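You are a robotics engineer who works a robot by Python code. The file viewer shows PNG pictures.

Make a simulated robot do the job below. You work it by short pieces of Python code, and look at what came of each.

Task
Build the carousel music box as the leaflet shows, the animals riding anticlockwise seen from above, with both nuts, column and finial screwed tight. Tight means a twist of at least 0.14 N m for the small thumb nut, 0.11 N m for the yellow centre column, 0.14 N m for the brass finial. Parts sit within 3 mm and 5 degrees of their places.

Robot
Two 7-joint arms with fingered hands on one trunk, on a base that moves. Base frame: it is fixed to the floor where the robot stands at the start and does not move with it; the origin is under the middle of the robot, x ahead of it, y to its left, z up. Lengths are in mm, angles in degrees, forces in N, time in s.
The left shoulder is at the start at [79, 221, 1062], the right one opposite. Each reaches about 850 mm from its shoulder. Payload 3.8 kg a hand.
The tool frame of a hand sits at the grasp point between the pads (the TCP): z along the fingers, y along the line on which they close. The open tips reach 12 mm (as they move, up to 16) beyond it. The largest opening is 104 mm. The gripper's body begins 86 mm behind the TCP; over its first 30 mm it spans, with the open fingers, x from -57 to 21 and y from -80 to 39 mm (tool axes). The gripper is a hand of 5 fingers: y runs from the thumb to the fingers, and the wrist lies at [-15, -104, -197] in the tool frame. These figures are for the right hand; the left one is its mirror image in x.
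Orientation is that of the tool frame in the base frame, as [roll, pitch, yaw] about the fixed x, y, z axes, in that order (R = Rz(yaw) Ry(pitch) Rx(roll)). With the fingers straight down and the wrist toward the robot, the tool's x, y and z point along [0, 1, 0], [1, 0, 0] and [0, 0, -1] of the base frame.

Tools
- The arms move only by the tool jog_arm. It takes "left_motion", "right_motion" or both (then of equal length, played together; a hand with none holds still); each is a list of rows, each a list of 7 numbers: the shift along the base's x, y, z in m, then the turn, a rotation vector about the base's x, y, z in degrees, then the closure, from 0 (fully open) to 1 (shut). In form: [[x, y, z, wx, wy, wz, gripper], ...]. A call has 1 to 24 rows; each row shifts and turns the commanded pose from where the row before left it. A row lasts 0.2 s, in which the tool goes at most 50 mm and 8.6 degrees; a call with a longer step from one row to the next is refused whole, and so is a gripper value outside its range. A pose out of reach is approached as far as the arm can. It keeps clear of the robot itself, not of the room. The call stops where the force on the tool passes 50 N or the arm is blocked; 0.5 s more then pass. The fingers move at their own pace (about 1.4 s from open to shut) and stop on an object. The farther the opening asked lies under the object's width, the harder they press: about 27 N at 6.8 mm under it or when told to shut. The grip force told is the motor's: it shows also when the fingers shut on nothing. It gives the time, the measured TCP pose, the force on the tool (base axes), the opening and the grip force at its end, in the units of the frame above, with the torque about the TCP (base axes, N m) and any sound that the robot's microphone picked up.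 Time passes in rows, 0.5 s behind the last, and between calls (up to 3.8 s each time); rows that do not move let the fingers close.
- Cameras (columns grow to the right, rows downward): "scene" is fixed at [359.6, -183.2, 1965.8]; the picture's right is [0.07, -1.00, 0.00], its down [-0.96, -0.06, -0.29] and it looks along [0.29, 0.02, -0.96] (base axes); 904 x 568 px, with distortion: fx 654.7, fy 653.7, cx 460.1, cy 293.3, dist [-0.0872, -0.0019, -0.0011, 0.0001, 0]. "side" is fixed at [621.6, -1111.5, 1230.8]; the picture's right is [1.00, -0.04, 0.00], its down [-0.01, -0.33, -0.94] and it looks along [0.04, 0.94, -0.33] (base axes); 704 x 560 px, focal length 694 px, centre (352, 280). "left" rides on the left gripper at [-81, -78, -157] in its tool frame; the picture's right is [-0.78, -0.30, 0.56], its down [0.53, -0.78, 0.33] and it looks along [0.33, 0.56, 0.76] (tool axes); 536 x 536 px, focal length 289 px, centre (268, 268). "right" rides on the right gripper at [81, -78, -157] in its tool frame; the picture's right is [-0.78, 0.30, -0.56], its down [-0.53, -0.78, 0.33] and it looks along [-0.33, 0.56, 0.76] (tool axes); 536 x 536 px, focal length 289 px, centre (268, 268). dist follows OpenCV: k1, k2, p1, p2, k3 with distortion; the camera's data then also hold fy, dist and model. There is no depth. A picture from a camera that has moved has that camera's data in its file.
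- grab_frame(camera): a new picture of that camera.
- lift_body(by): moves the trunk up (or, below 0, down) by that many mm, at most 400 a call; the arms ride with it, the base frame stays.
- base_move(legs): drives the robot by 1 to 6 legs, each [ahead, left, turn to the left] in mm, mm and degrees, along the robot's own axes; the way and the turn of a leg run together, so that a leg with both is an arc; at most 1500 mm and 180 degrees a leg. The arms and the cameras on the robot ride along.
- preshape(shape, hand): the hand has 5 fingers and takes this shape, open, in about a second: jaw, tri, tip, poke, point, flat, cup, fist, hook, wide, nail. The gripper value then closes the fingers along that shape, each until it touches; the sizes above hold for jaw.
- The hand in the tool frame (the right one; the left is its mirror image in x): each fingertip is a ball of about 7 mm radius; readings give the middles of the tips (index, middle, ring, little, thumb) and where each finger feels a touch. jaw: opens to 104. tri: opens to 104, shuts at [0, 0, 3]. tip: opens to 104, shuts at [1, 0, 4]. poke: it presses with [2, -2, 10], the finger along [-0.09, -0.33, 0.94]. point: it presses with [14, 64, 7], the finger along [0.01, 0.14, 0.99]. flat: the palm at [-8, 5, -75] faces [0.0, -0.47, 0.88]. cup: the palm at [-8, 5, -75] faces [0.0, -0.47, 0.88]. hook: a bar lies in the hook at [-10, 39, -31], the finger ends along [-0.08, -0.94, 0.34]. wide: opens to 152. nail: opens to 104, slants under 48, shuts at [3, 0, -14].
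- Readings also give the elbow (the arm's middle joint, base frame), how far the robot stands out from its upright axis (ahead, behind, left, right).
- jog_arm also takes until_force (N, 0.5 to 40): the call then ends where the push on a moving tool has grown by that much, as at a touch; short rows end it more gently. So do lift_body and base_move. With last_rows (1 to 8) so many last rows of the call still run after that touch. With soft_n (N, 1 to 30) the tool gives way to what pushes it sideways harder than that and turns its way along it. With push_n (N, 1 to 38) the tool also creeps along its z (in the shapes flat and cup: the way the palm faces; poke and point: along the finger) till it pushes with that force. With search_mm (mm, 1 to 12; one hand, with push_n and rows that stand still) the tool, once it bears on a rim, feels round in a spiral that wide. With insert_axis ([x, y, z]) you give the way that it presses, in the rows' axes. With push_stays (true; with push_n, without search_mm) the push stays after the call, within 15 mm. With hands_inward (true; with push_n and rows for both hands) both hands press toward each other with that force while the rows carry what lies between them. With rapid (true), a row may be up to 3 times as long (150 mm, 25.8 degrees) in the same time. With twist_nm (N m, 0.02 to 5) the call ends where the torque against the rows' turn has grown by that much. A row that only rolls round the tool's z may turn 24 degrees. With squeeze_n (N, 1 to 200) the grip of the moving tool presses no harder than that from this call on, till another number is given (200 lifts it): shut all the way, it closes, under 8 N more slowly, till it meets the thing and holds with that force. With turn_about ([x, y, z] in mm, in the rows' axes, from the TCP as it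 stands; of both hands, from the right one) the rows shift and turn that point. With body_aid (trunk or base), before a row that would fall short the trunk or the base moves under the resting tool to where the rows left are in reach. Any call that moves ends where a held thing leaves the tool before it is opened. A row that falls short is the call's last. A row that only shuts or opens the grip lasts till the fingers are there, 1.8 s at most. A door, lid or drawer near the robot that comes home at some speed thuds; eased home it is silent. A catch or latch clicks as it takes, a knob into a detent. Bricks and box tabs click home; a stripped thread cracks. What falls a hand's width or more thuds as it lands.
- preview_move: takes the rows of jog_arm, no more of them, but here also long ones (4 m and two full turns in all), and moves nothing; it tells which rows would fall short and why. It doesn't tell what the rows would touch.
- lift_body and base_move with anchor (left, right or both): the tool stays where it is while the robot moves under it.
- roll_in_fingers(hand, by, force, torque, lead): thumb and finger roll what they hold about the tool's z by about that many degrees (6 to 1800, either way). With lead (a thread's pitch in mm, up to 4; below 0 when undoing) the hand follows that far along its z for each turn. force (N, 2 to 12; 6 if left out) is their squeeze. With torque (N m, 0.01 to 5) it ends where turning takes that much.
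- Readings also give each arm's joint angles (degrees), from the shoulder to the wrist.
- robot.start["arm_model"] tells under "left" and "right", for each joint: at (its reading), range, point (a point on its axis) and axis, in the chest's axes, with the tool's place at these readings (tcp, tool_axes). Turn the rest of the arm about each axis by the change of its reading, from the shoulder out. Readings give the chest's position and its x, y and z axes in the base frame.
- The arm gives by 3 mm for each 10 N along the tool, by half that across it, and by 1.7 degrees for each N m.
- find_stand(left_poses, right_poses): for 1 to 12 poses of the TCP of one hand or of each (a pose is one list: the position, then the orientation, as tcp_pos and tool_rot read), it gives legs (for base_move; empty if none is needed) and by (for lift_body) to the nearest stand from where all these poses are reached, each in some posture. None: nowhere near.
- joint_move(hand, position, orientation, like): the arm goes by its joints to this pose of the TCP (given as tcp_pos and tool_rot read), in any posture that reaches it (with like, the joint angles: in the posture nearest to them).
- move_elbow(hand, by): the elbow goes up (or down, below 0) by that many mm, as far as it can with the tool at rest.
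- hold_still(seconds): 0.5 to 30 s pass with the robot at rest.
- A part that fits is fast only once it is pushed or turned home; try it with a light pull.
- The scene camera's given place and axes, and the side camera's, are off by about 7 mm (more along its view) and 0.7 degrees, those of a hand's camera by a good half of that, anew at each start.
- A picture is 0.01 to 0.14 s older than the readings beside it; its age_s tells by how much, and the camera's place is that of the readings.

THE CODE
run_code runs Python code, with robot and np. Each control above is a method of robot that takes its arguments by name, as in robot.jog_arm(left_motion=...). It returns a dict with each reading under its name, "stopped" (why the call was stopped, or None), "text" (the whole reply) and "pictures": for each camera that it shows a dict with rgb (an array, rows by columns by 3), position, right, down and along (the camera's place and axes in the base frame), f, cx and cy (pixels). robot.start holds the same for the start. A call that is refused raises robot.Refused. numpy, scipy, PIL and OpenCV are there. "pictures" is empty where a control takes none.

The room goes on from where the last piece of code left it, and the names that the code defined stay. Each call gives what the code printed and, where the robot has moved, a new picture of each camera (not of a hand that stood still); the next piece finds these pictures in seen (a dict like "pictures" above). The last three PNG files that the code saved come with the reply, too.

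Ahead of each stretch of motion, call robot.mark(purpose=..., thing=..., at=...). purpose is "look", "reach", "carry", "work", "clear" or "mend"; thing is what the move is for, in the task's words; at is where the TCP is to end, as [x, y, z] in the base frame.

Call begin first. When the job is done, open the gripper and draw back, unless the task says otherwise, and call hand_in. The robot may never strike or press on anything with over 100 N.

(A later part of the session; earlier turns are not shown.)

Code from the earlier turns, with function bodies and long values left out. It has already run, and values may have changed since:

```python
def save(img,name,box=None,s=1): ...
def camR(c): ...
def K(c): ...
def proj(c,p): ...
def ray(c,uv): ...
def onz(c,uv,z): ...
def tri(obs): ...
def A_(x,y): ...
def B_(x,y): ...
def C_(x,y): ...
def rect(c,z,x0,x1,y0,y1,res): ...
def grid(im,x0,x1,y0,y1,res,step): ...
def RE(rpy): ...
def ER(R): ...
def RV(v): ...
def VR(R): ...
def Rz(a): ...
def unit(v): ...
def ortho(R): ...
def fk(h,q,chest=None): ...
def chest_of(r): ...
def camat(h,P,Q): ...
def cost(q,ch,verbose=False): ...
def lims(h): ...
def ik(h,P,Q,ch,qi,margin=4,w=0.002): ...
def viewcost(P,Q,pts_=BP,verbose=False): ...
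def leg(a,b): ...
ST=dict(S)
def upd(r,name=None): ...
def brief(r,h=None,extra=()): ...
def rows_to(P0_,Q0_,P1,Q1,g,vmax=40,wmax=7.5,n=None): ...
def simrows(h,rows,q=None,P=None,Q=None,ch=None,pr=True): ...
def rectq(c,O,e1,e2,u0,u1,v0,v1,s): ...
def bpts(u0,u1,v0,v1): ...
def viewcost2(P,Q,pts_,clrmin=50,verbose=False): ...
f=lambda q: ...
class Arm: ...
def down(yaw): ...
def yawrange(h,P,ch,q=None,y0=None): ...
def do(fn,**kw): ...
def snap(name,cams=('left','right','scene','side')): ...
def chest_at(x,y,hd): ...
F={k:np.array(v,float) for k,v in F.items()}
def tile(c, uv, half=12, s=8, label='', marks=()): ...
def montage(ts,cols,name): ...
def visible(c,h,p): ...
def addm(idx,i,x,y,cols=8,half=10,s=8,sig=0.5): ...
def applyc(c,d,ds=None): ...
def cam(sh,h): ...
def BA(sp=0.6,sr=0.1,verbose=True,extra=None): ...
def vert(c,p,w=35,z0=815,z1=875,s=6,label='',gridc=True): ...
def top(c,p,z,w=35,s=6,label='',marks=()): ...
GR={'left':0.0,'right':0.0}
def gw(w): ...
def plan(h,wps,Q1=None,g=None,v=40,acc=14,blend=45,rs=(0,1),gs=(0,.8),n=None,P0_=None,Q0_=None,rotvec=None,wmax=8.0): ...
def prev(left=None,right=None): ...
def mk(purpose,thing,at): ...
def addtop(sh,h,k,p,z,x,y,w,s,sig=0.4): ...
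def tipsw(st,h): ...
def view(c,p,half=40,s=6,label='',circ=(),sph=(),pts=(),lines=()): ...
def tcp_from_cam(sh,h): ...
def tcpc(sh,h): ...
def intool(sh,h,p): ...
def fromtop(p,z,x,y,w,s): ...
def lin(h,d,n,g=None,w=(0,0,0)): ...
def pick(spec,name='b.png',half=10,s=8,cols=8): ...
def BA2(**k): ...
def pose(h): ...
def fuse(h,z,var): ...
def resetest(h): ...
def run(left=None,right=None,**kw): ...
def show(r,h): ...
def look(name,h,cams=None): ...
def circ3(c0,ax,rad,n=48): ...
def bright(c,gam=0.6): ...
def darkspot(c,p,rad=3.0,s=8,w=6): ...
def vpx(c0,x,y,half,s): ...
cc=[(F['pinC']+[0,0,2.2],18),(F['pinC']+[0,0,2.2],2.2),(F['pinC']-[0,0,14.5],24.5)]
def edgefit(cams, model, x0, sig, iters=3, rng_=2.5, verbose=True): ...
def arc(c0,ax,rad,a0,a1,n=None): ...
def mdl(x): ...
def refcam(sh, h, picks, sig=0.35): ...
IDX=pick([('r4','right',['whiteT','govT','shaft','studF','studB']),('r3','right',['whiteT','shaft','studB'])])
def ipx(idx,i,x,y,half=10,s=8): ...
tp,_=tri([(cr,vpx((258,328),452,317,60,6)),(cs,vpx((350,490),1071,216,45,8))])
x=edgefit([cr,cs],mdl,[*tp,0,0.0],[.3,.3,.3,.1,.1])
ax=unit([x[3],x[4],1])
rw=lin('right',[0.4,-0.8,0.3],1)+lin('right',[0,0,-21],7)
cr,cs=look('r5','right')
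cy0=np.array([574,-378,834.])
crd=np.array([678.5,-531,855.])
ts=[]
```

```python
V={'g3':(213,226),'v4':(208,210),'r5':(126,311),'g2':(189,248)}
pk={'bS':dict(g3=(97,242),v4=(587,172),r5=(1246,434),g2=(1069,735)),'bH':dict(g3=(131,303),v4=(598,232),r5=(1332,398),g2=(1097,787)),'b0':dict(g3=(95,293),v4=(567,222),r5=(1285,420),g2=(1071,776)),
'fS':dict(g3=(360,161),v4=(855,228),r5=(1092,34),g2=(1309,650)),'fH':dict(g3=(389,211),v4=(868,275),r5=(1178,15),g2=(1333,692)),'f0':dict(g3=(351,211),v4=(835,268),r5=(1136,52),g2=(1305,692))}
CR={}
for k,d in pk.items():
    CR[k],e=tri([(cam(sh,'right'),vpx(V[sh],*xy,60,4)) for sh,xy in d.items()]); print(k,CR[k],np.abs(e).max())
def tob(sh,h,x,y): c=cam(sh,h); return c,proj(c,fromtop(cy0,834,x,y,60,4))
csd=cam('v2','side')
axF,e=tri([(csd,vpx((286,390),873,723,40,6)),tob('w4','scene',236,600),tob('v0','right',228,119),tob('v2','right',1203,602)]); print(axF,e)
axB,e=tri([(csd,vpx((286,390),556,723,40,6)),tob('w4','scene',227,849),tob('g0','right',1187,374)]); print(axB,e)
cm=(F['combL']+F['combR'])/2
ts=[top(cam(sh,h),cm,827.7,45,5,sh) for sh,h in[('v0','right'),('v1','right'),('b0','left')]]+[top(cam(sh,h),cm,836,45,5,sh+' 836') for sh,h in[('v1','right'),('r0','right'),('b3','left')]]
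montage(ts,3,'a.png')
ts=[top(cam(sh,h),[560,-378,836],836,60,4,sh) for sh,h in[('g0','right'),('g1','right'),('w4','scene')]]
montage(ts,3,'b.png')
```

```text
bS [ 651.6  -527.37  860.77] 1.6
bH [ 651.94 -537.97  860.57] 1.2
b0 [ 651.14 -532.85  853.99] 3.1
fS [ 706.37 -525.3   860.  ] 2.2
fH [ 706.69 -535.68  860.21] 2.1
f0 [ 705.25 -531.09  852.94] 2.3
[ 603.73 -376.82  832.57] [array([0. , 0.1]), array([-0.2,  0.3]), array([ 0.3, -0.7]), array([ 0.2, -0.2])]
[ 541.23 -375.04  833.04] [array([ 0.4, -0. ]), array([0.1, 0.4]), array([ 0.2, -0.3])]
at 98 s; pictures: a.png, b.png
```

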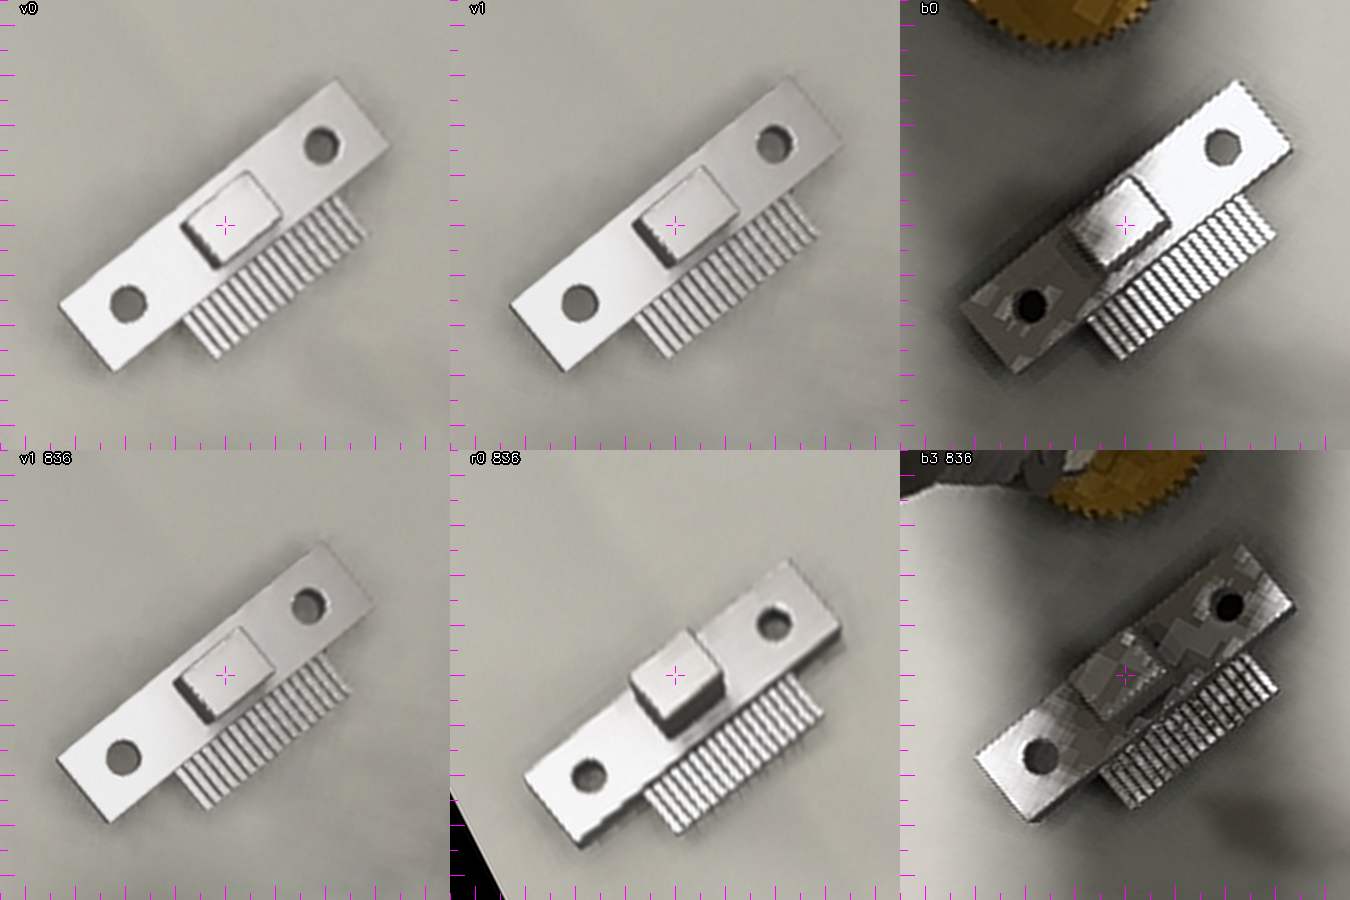

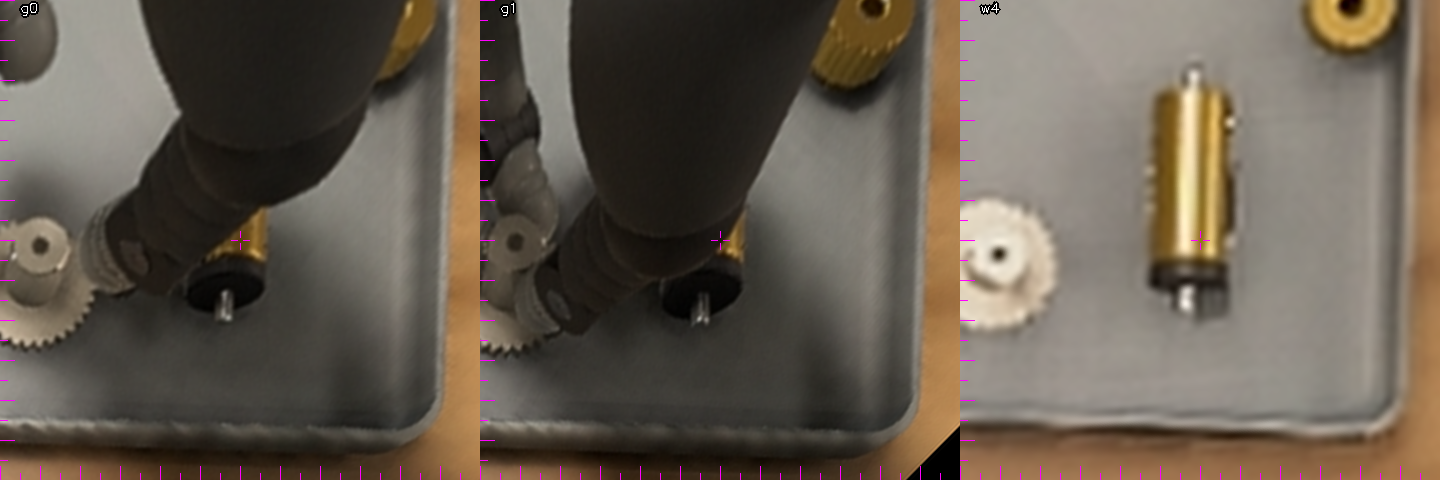

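```python
P,Q=pose('right'); mk('clear','orange spring barrel',[520,-890,1020])
r=run(right=[[0]*6+[gw(44)]])
r=do('preshape',shape='tip',hand='left'); GR['left']=0.; show(r,'left'); print(r['left_fingertips'])
cyc=(axF+axB)/2; cyaw=np.degrees(np.arctan2(*(axF-axB)[[1,0]])); print(cyc,cyaw)
rr=plan('right',[P+[0,0,110],[520,-890,1020]],down(95),gw(40),v=45,acc=14,rs=(.15,1))
tg=np.array([*cyc[:2],872.])
rl=plan('left',[[690,-290,1025],tg+[0,0,110],tg],down(90+cyaw),gw(74),v=45,acc=14,blend=50)
print(len(rl),len(rr)); n=max(len(rl),len(rr)); rl=rl+[[0]*6+[rl[-1][6]]]*(n-len(rl)); rr=rr+[[0]*6+[rr[-1][6]]]*(n-len(rr))
# clearance of the left hand to the column's rod on the way
Pp,Qp=pose('left'); hp=np.array([(0,-60,5),(0,60,5),(50,40,-30),(50,-10,-50),(55,-60,-100),(15,-104,-150),(-81,-78,-135),(20,-45,-45)])
dm=[]
for w_ in rl:
    Pp=Pp+np.array(w_[:3])*1000; Qp=RV(w_[3:6])@Qp; W=Pp+hp@Qp.T
    dm.append(np.sqrt(((W[:,:2]-F['coltop'][:2])**2).sum(1)+np.maximum(0,W[:,2]-972)**2).min())
print(np.round(dm))
if prev(left=rl,right=rr) and min(dm)>40:
    mk('reach','pinned cylinder',[*tg[:2],836]); r=run(left=rl,right=rr); cl,cs=look('c0','left',('left','right','side','scene')); print(r['left_fingertips'])
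    tw=tipsw(ST,'left')
    montage([view(cl,cyc+[0,0,15],90,4,'l',pts=[axF,axB],sph=[(t,7) for t in tw]),view(cs,cyc+[0,0,25],60,6,'s',pts=[axF,axB],sph=[(t,7) for t in tw])],2,'a.png')
```

```text
t99.4 right [642.1, -607.9, 860.4] [179.9, -3.6, 42.0] F [0.3, -0.1, 0.0] M [0.01, -0.04, -0.01] w 43.2 g 0.0 | stop: None
   tips [9.0, 28.8, 3.5] [-8.5, 28.5, 4.6] [-0.6, -30.1, 3.1] q [77.2, 49.5, -89.7, 119.3, 37.7, -98.9, 119.0] elb [415.7, -844.9, 1100.8]
   * right_mean force : [0.07, -0.32, 0.53]
   est [ 642.05 -608.75  860.91] 0.63
t100.3 left [720.7, -20.7, 1029.9] [179.9, -0.1, 100.0] F [0.4, 0.2, 0.5] M [0.0, 0.0, 0.01] w 97.7 g 0.1 | stop: None
   tips [-0.5, 56.6, 3.4] [8.6, -4.6, -44.0] [-0.1, -59.2, 2.0] q [116.5, 78.3, -103.4, 101.9, 73.6, -64.6, 37.4] elb [303.7, 77.5, 1192.4]
[[-0.5, 56.6, 3.4], [8.6, -4.6, -44.0], [25.0, -6.1, -55.1], [36.3, -7.8, -61.8], [-0.1, -59.2, 2.0]]
[ 572.48 -375.93  832.8 ] -1.6320626731334638
14 12
[188. 164. 131. 100.  81.  83.  99. 116. 120. 123. 124. 121. 121. 121.]
every row is in reach
t103.8 left [570.4, -378.4, 870.8] [-179.9, -0.1, 88.3] F [-0.2, 0.5, -1.3] M [-0.02, 0.0, -0.02] w 76.8 g 0.1 | stop: None
   tips [0.0, 44.7, 3.3] [9.0, -4.9, -48.0] [0.1, -45.2, 3.0] q [101.5, 36.6, -114.3, 131.0, 40.6, -77.5, 104.4] elb [466.4, -48.7, 1179.8]
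   est [ 570.89 -377.82  871.08] 0.78
t103.8 right [516.8, -888.7, 1020.7] [179.8, 0.0, 95.4] F [0.6, 0.2, 0.1] M [0.0, 0.02, 0.02] w 40.1 g 0.2 | stop: None
   tips [9.0, 26.7, 4.0] [-8.5, 27.1, 4.5] [0.2, -28.0, 3.4] q [92.7, 122.0, -79.0, 125.5, 97.3, -57.8, -1.9] elb [85.1, -906.1, 1182.5]
   est [ 517.39 -888.94 1020.57] 0.81
[[0.0, 44.7, 3.3], [9.0, -4.9, -48.0], [25.0, -6.1, -55.1], [37.0, -8.2, -62.6], [0.1, -45.2, 3.0]]
at 104 s; pictures: scene, right, left, side, a.png
```

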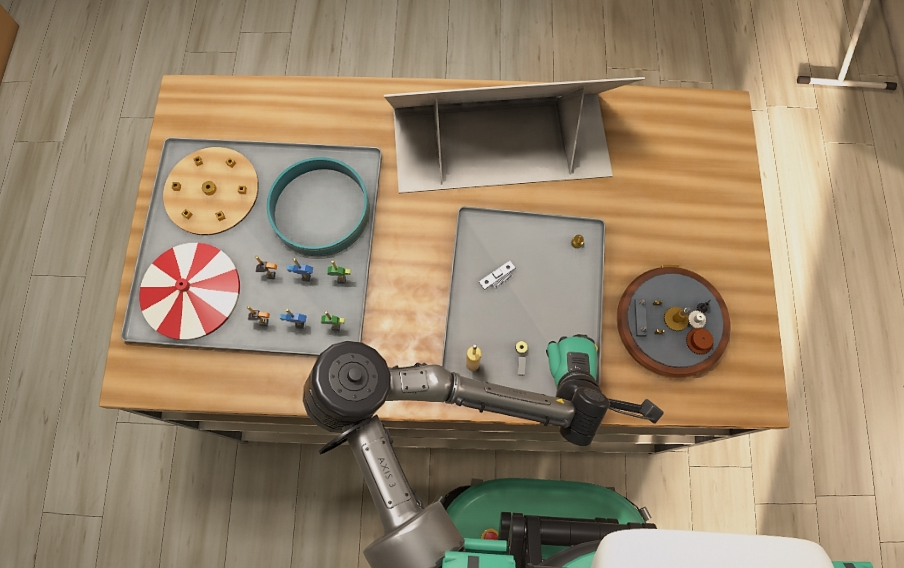

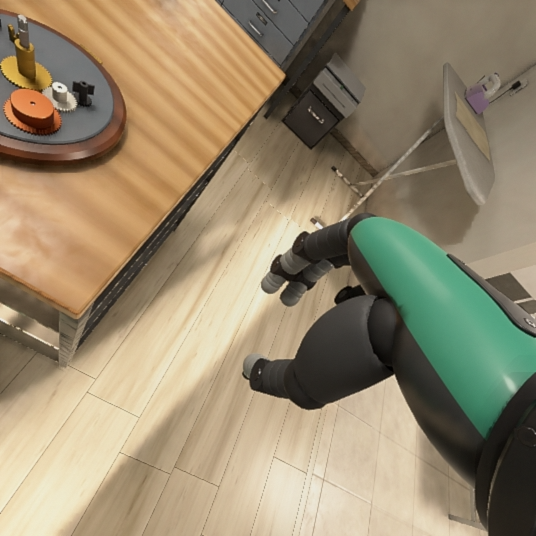

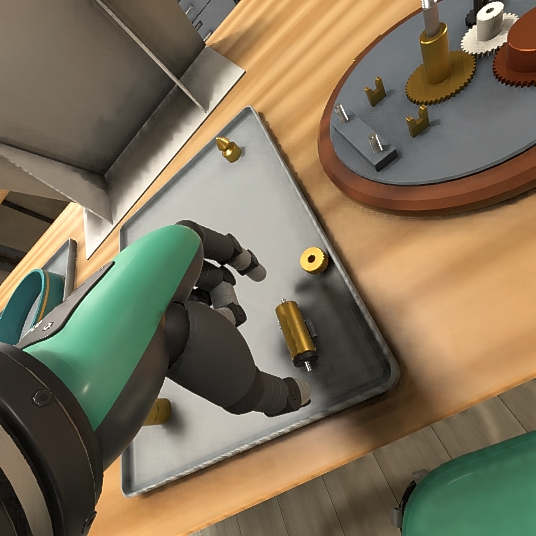

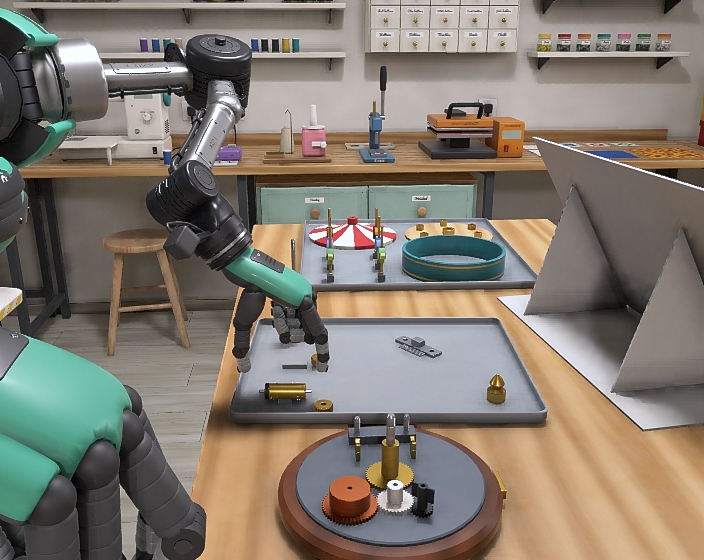

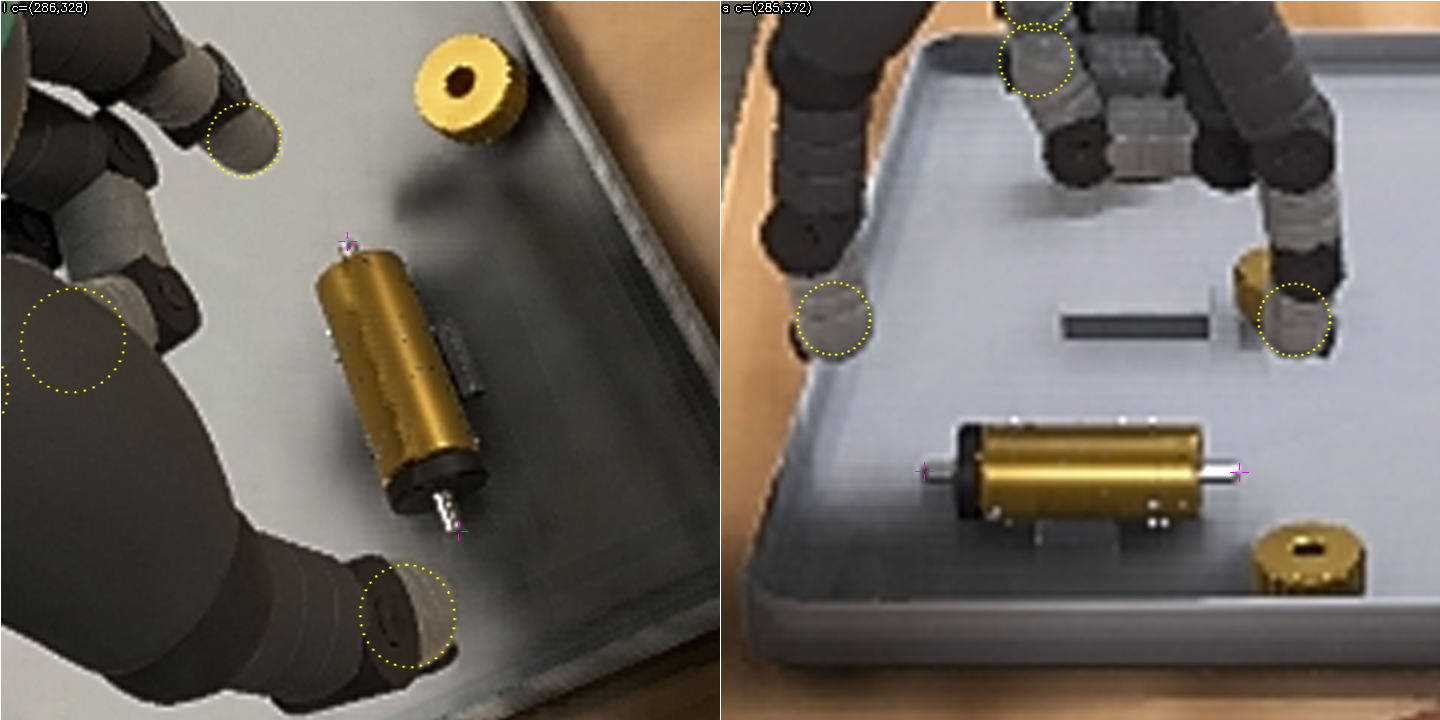

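```python
a1=onz(cl,vpx((286,328),348,243,90,4),832.8); a2=onz(cl,vpx((286,328),452,528,90,4),832.8); print(a1,a2)
cyc=np.array([572.5,-375.5,832.8]); cyaw=-2.3
Q=down(90+cyaw); tg=cyc+[0,0,3.3]
rw=plan('left',[tg+[0,0,20],tg],Q,gw(69),v=16,acc=8,blend=10)
r=run(left=rw+[[0]*6+[1.0]],squeeze_n=8)
cl,cs=look('c1','left'); tw=tipsw(ST,'left')
montage([view(cl,cyc,72,5,'l',pts=[axF,axB],sph=[(t,7) for t in tw]),view(cs,cyc,45,8,'s',pts=[axF,axB],sph=[(t,7) for t in tw])],2,'a.png')
```

```text
[ 603.1  -377.04  832.8 ] [ 542.2  -374.09  832.8 ]
t106.3 left [571.5, -373.4, 836.9] [-179.9, 0.0, 87.8] F [-0.2, -0.5, 0.0] M [-0.01, 0.01, 0.0] w 58.1 g 8.0 | stop: None
   tips [0.4, 33.3, 4.1] [9.0, -3.4, -52.7] [0.1, -38.6, 2.5] q [97.7, 35.9, -117.7, 128.4, 34.8, -75.0, 105.9] elb [470.8, -54.1, 1163.5]
   * left_touch : [[-0.2, 29.1, 3.8], None, None, None, [0.7, -33.0, 3.0]]
   est [ 572.16 -374.78  836.37] 0.52
at 106 s; pictures: scene, left, side, a.png
```

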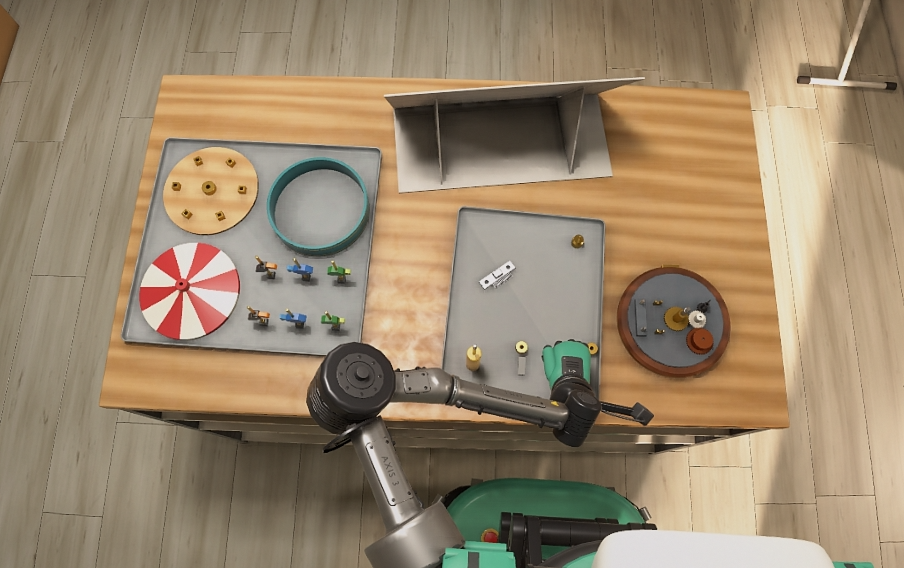

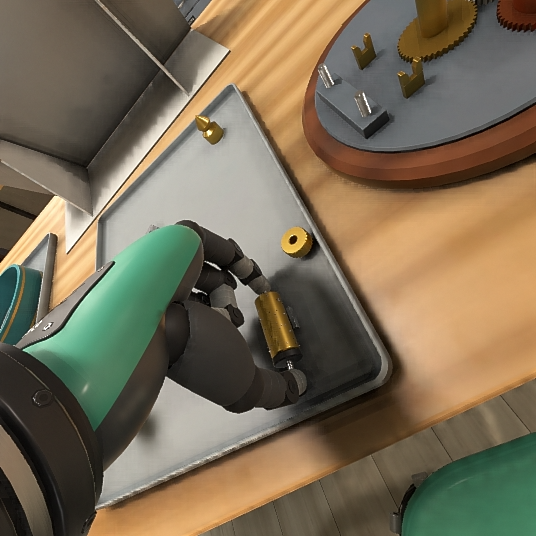

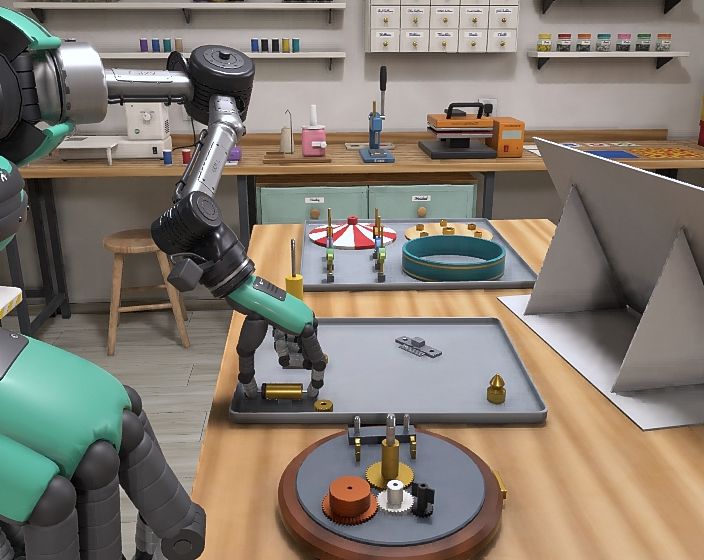

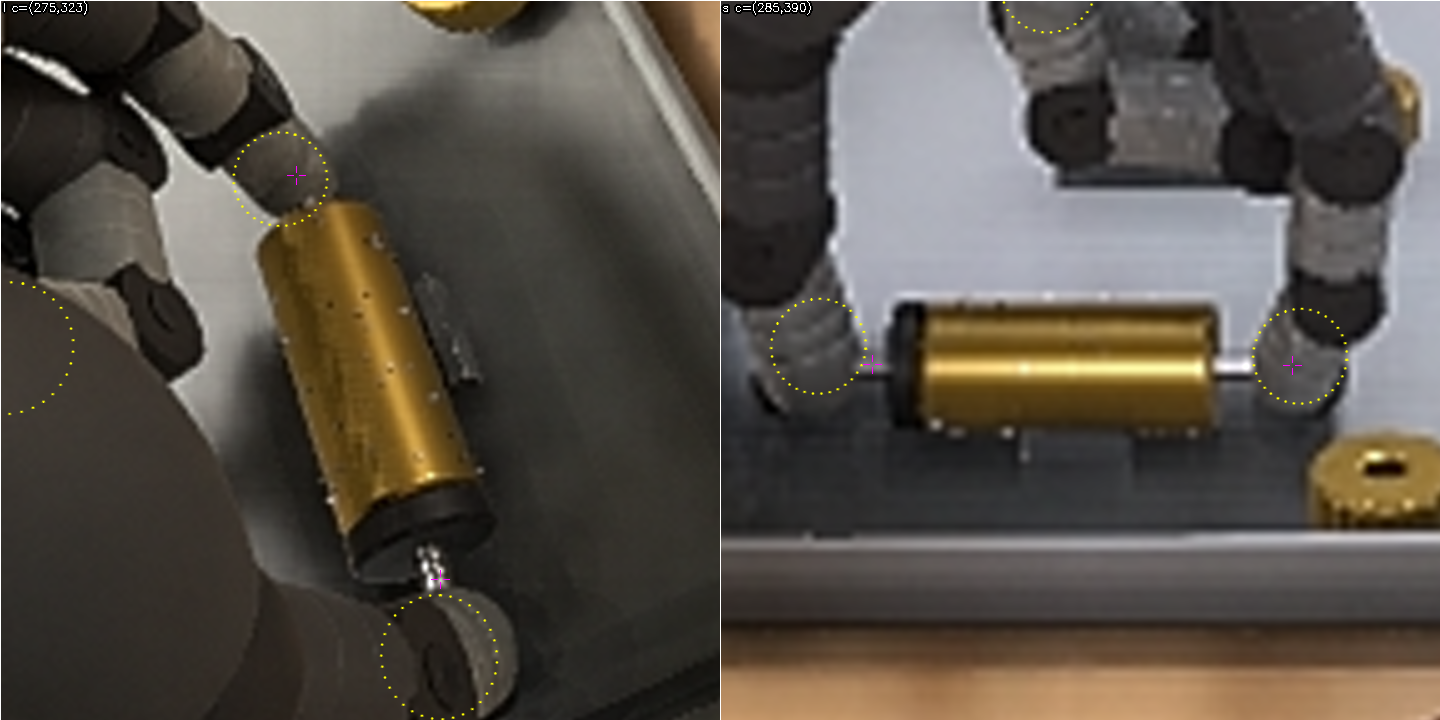

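```python
crc=(CR['bS']+CR['bH']+CR['fS']+CR['fH'])/4; byaw=np.degrees(np.arctan2(*(F['studF']-F['studB'])[[1,0]])); print(crc,byaw)
Q=down(92.2); tg=crc-Q@np.array([0,-2.8,0]); tg[2]=883
mk('carry','pinned cylinder',[*tg[:2],859]); P,_=pose('left')
rw=plan('left',[P+[0,0,72],tg+[0,0,32],tg],Q,v=30,acc=9,blend=30)
if prev(left=rw): r=run(left=rw)
cl,cs=look('c2','left'); tw=tipsw(ST,'left'); P,Q=tcpc('c2','left')
def cylL(c0,ax):
    ax=unit(ax); e=unit(np.cross(ax,[0,0,1])); f=np.cross(e,ax); a=np.linspace(0,2*np.pi,40); ring=np.cos(a)[:,None]*e+np.sin(a)[:,None]*f
    return [c0+ax*t+ring*10 for t in(-24,24)]+[np.array([c0-ax*31,c0+ax*31])]
cw=P+Q@np.array([0,-2.8,3.5]); print(cw)
montage([view(cl,cw-[0,0,10],90,4,'l',lines=cylL(cw,Q[:,1]),pts=list(CR.values())+[F['studB'],F['studF'],F['shaft'],F['whiteT']]),view(cs,cw-[0,0,10],45,8,'s',lines=cylL(cw,Q[:,1]),pts=list(CR.values()))],2,'a.png')
```

```text
[ 679.15 -531.58  860.39] 2.0194396617246837
every row is in reach
t109.2 left [682.2, -530.8, 883.3] [179.9, 0.1, 92.2] F [-0.1, 0.4, -0.9] M [-0.01, -0.03, 0.02] w 56.8 g 7.9 | stop: None
   tips [0.4, 33.3, 4.1] [8.8, -2.5, -57.4] [0.1, -38.6, 2.5] q [97.0, 4.2, -105.5, 87.6, 52.8, -75.0, 96.0] elb [511.8, -208.5, 1164.9]
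   * left_touch : [[0.0, 29.3, 4.2], None, None, None, [0.3, -32.8, 3.0]]
   est [ 682.08 -531.13  883.15] 0.64
[ 679.42 -531.15  879.32]
at 109 s; pictures: scene, left, side, a.png
```

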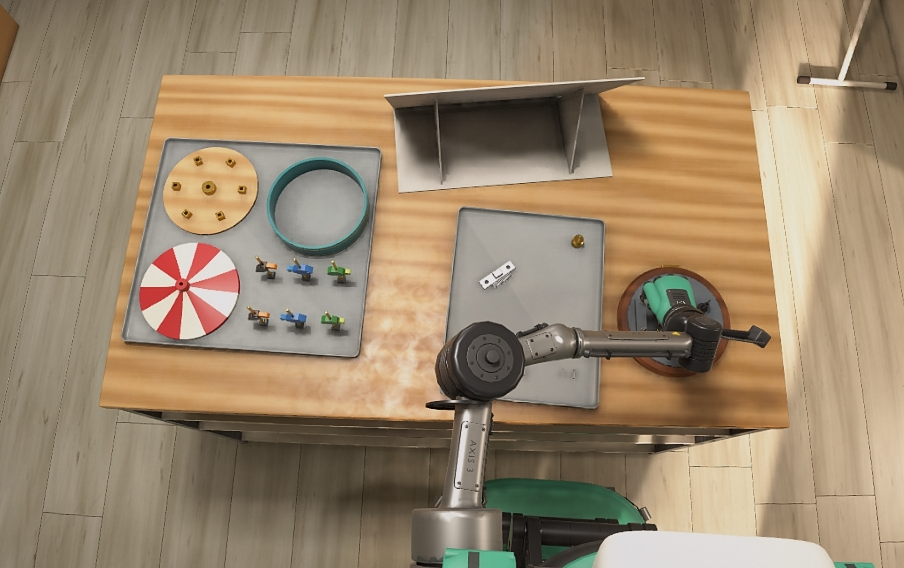

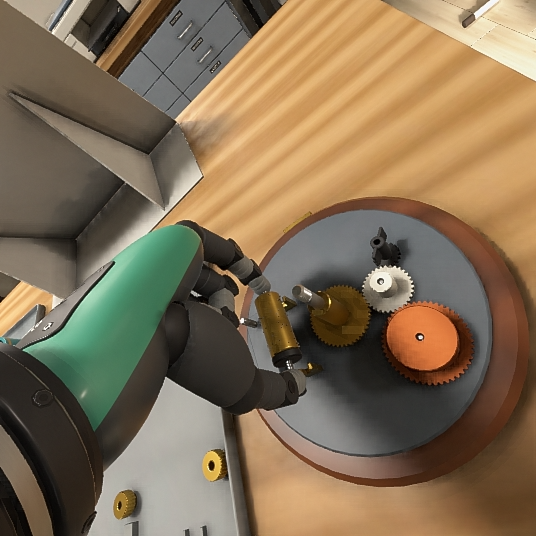

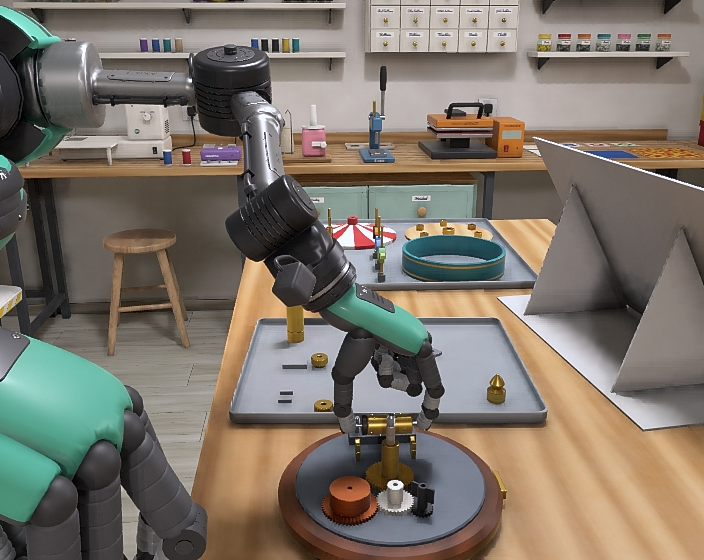

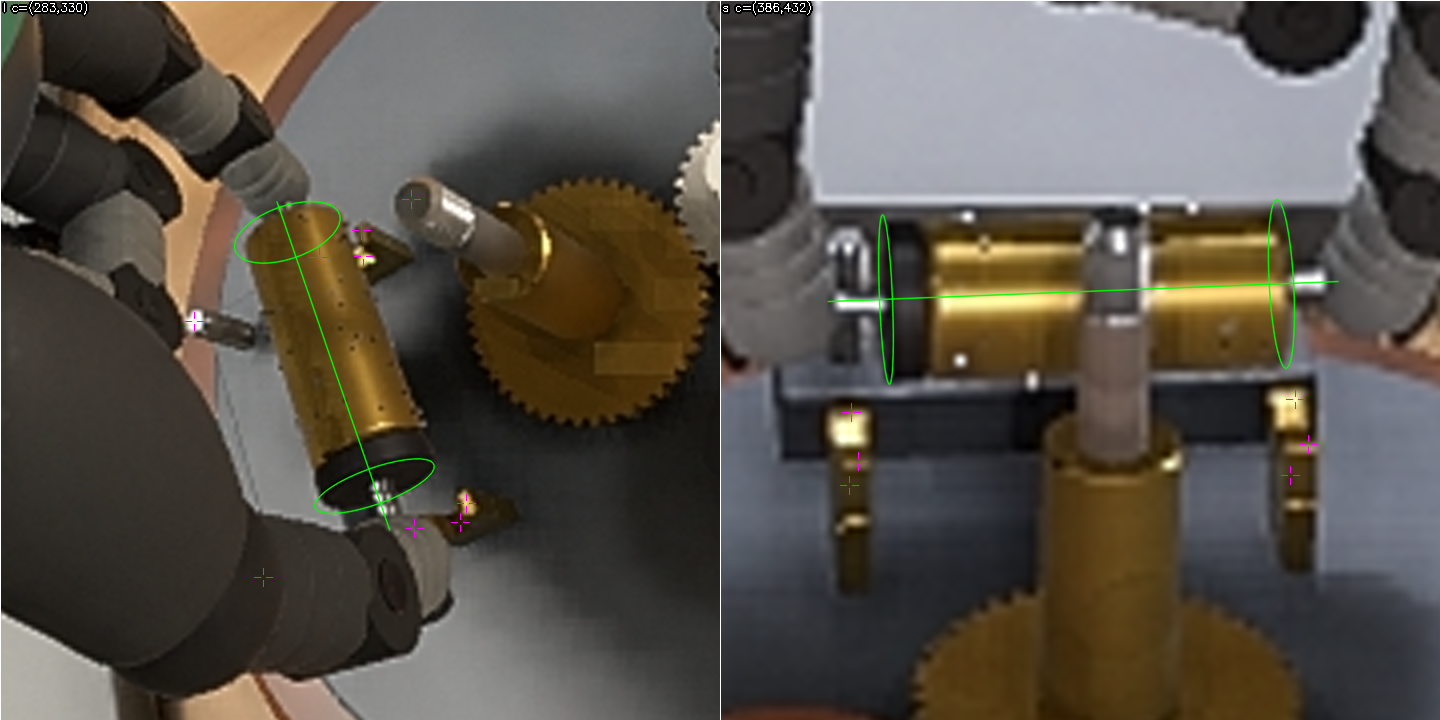

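```python
rw=lin('left',[-1.3,0.3,-9],2,w=[0,0,1.1])
r=run(left=rw)
cl,cs=look('c3','left'); P,Q=tcpc('c3','left')
cw=P+Q@np.array([-0.75,-2.5,3.5]); ax=Rz(-1.1)@Q[:,1]; print(cw,ax)
montage([view(cl,cw-[0,0,5],60,6,'l',lines=cylL(cw,ax),pts=list(CR.values())+[F['studB'],F['studF'],F['shaft'],F['whiteT']]),view(cs,cw-[0,0,5],36,10,'s',lines=cylL(cw,ax),pts=list(CR.values()))],2,'a.png')
```

```text
t109.9 left [681.1, -531.9, 875.9] [180.0, 0.1, 92.9] F [-0.5, 0.7, -0.8] M [0.0, -0.01, -0.02] w 56.8 g 8.4 | stop: None
   tips [0.4, 33.3, 4.1] [8.8, -2.5, -57.4] [0.1, -38.6, 2.5] q [96.1, 3.8, -106.0, 86.9, 51.9, -75.0, 97.0] elb [509.0, -213.3, 1162.3]
   * left_touch : [[-0.1, 29.4, 4.0], None, None, None, [0.5, -32.0, 3.2]]
   est [ 680.97 -531.06  874.39] 0.47
[ 678.77 -531.74  870.91] [1.   0.03 0.  ]
at 110 s; pictures: scene, left, side, a.png
```

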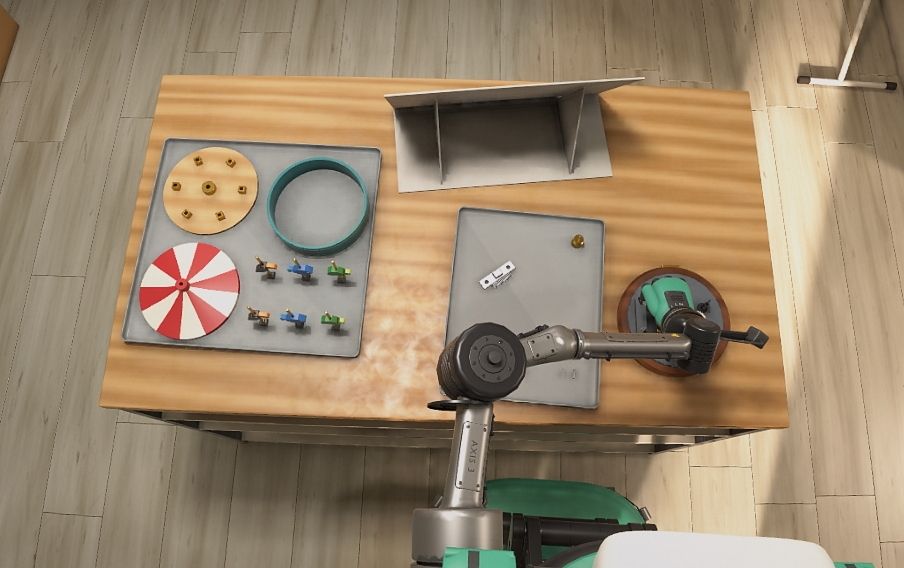

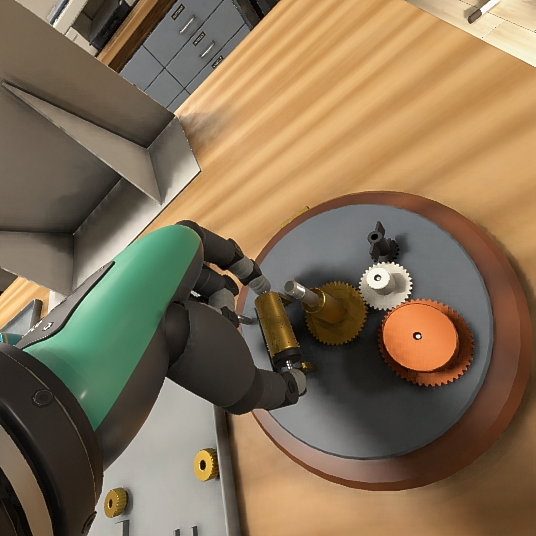

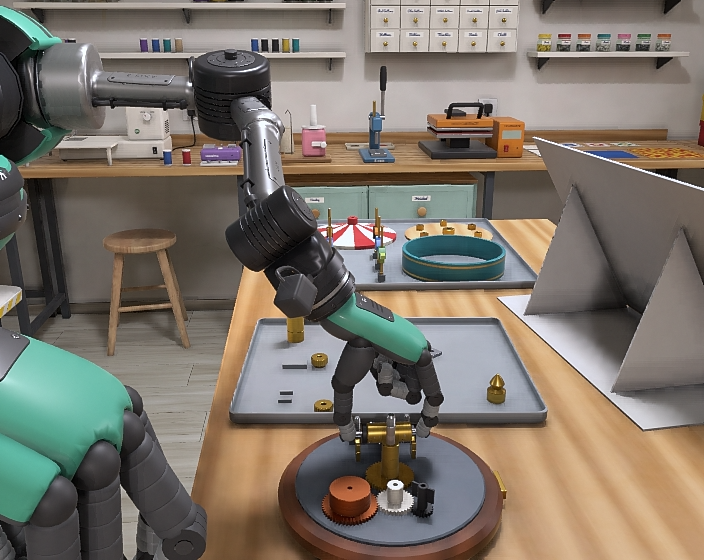

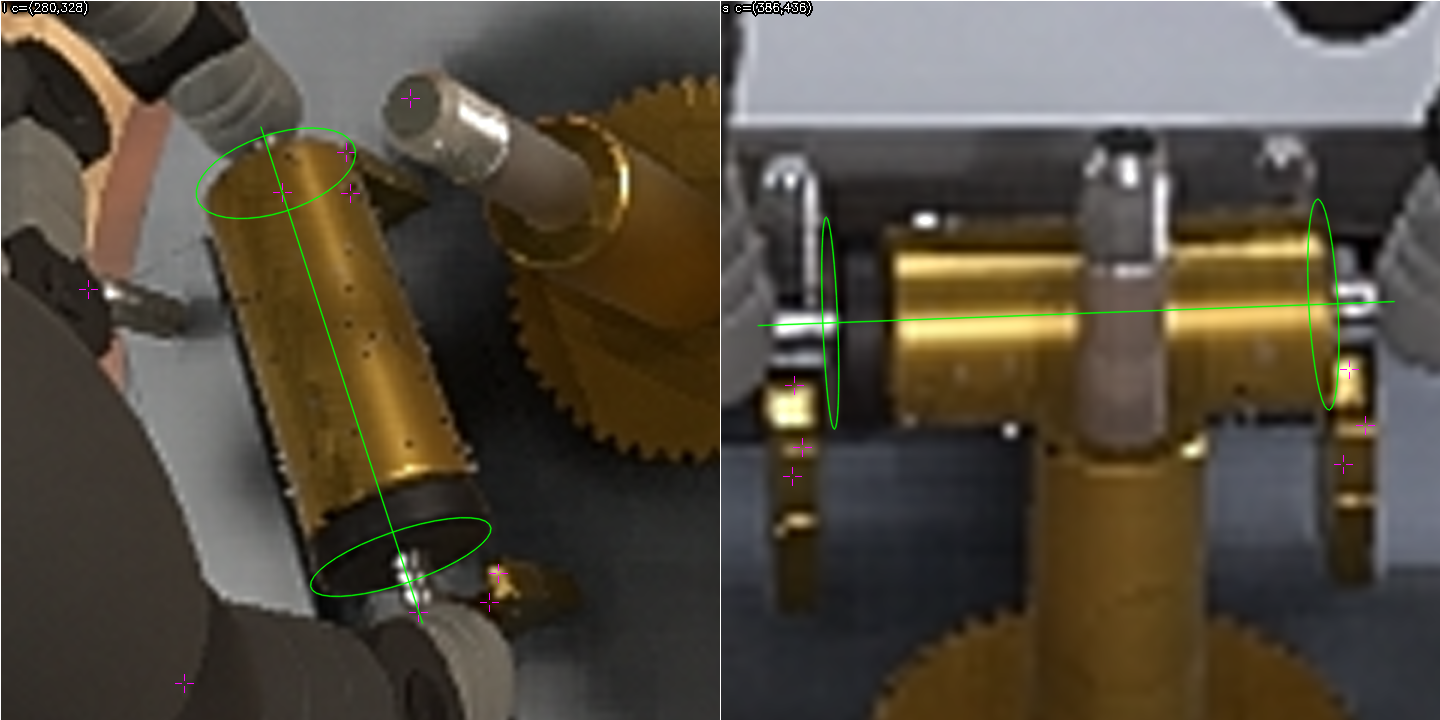

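```python
rw=lin('left',[-0.9,0,0],1)+lin('left',[0,0,-19],7)
r=run(left=rw,until_force=4)
cl,cs=look('c4','left'); P,Q=tcpc('c4','left')
cw=np.array([678.7,-531.6,855.6]); ax=Rz(2.1)[:,0]
montage([view(cl,cw,60,6,'l',lines=cylL(cw,ax),pts=list(CR.values())+[F['studB'],F['studF'],F['shaft'],F['whiteT']]),view(cs,cw,36,10,'s',lines=cylL(cw,ax),pts=list(CR.values()))],2,'a.png')
```

```text
t112.0 left [679.8, -530.7, 857.6] [180.0, 0.1, 92.8] F [-1.1, 0.3, 0.1] M [0.0, -0.03, 0.01] w 53.2 g 7.9 | stop: None
   tips [-0.5, 31.5, 4.4] [8.8, -2.5, -57.4] [-0.2, -37.6, 3.8] q [94.9, 3.0, -107.9, 85.9, 50.8, -73.4, 98.3] elb [509.9, -215.0, 1154.1]
   * left_touch : [[0.0, 27.7, 3.7], None, None, None, [0.1, -32.6, 1.2]]
   est [ 680.21 -530.81  855.87] 0.41
at 112 s; pictures: scene, left, side, a.png
```

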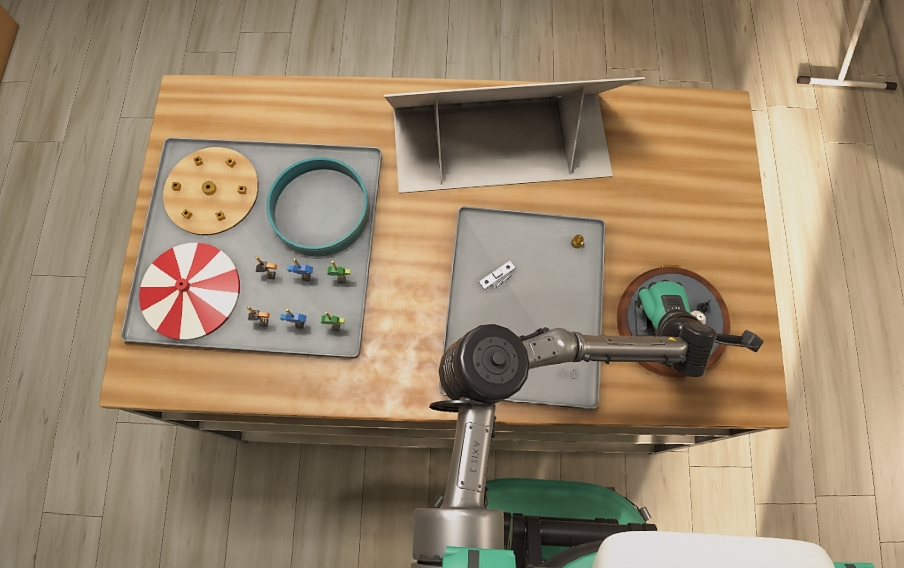

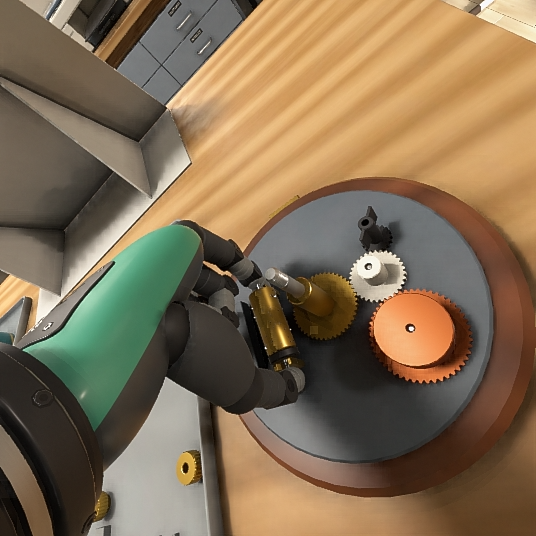

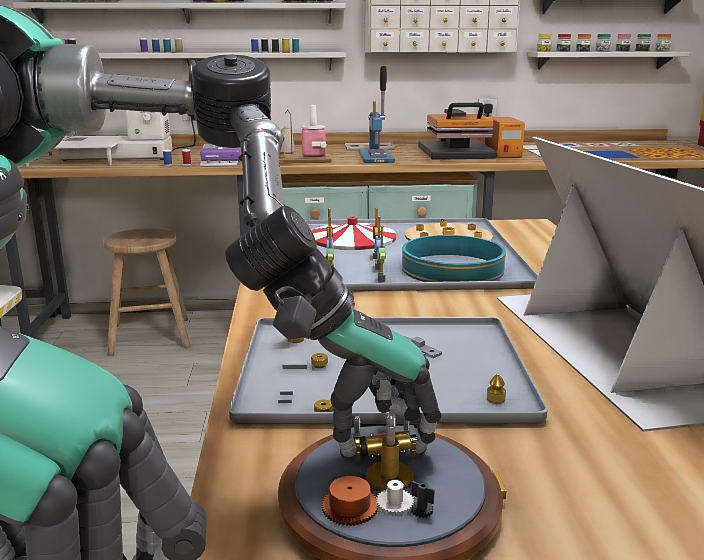

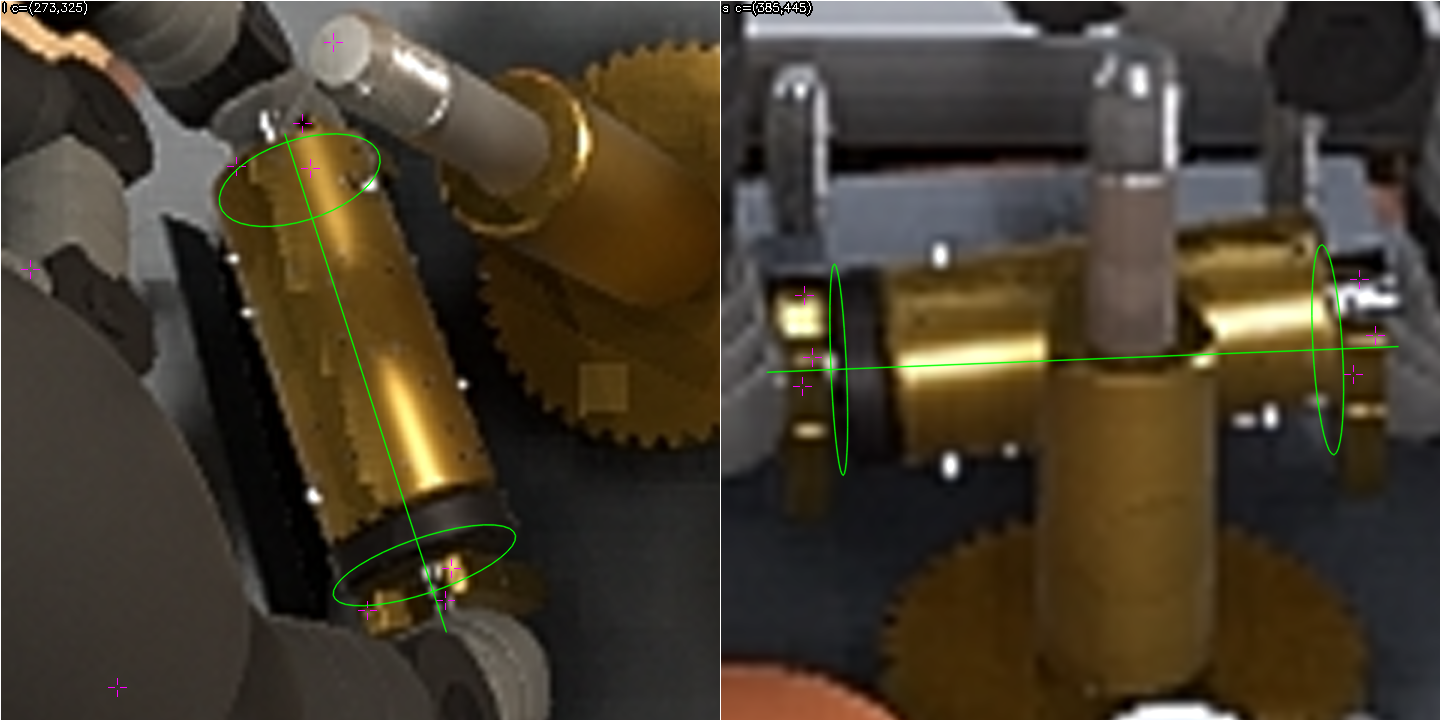

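```python
r=run(left=[[0]*6+[gw(70)]])
cl,cs=look('c5','left')
montage([view(cl,cw,60,6,'l',lines=cylL(cw,ax),pts=list(CR.values())+[F['studB'],F['studF'],F['shaft'],F['whiteT']]),view(cs,cw,36,10,'s',lines=cylL(cw,ax),pts=list(CR.values()))],2,'a.png')
```

```text
t113.5 left [680.0, -530.8, 857.4] [-179.9, 0.1, 93.0] F [-0.4, -0.6, 0.7] M [0.0, 0.01, 0.03] w 71.8 g 0.1 | stop: None
   tips [0.3, 41.3, 4.1] [9.1, -4.5, -47.2] [2.1, -43.4, 2.9] q [94.9, 3.0, -107.9, 85.9, 50.8, -73.4, 98.3] elb [509.9, -215.0, 1154.1]
   * left_mean force : [-0.06, 0.23, 0.54]
   est [ 680.36 -530.93  856.  ] 0.37
at 114 s; pictures: scene, left, side, a.png
```

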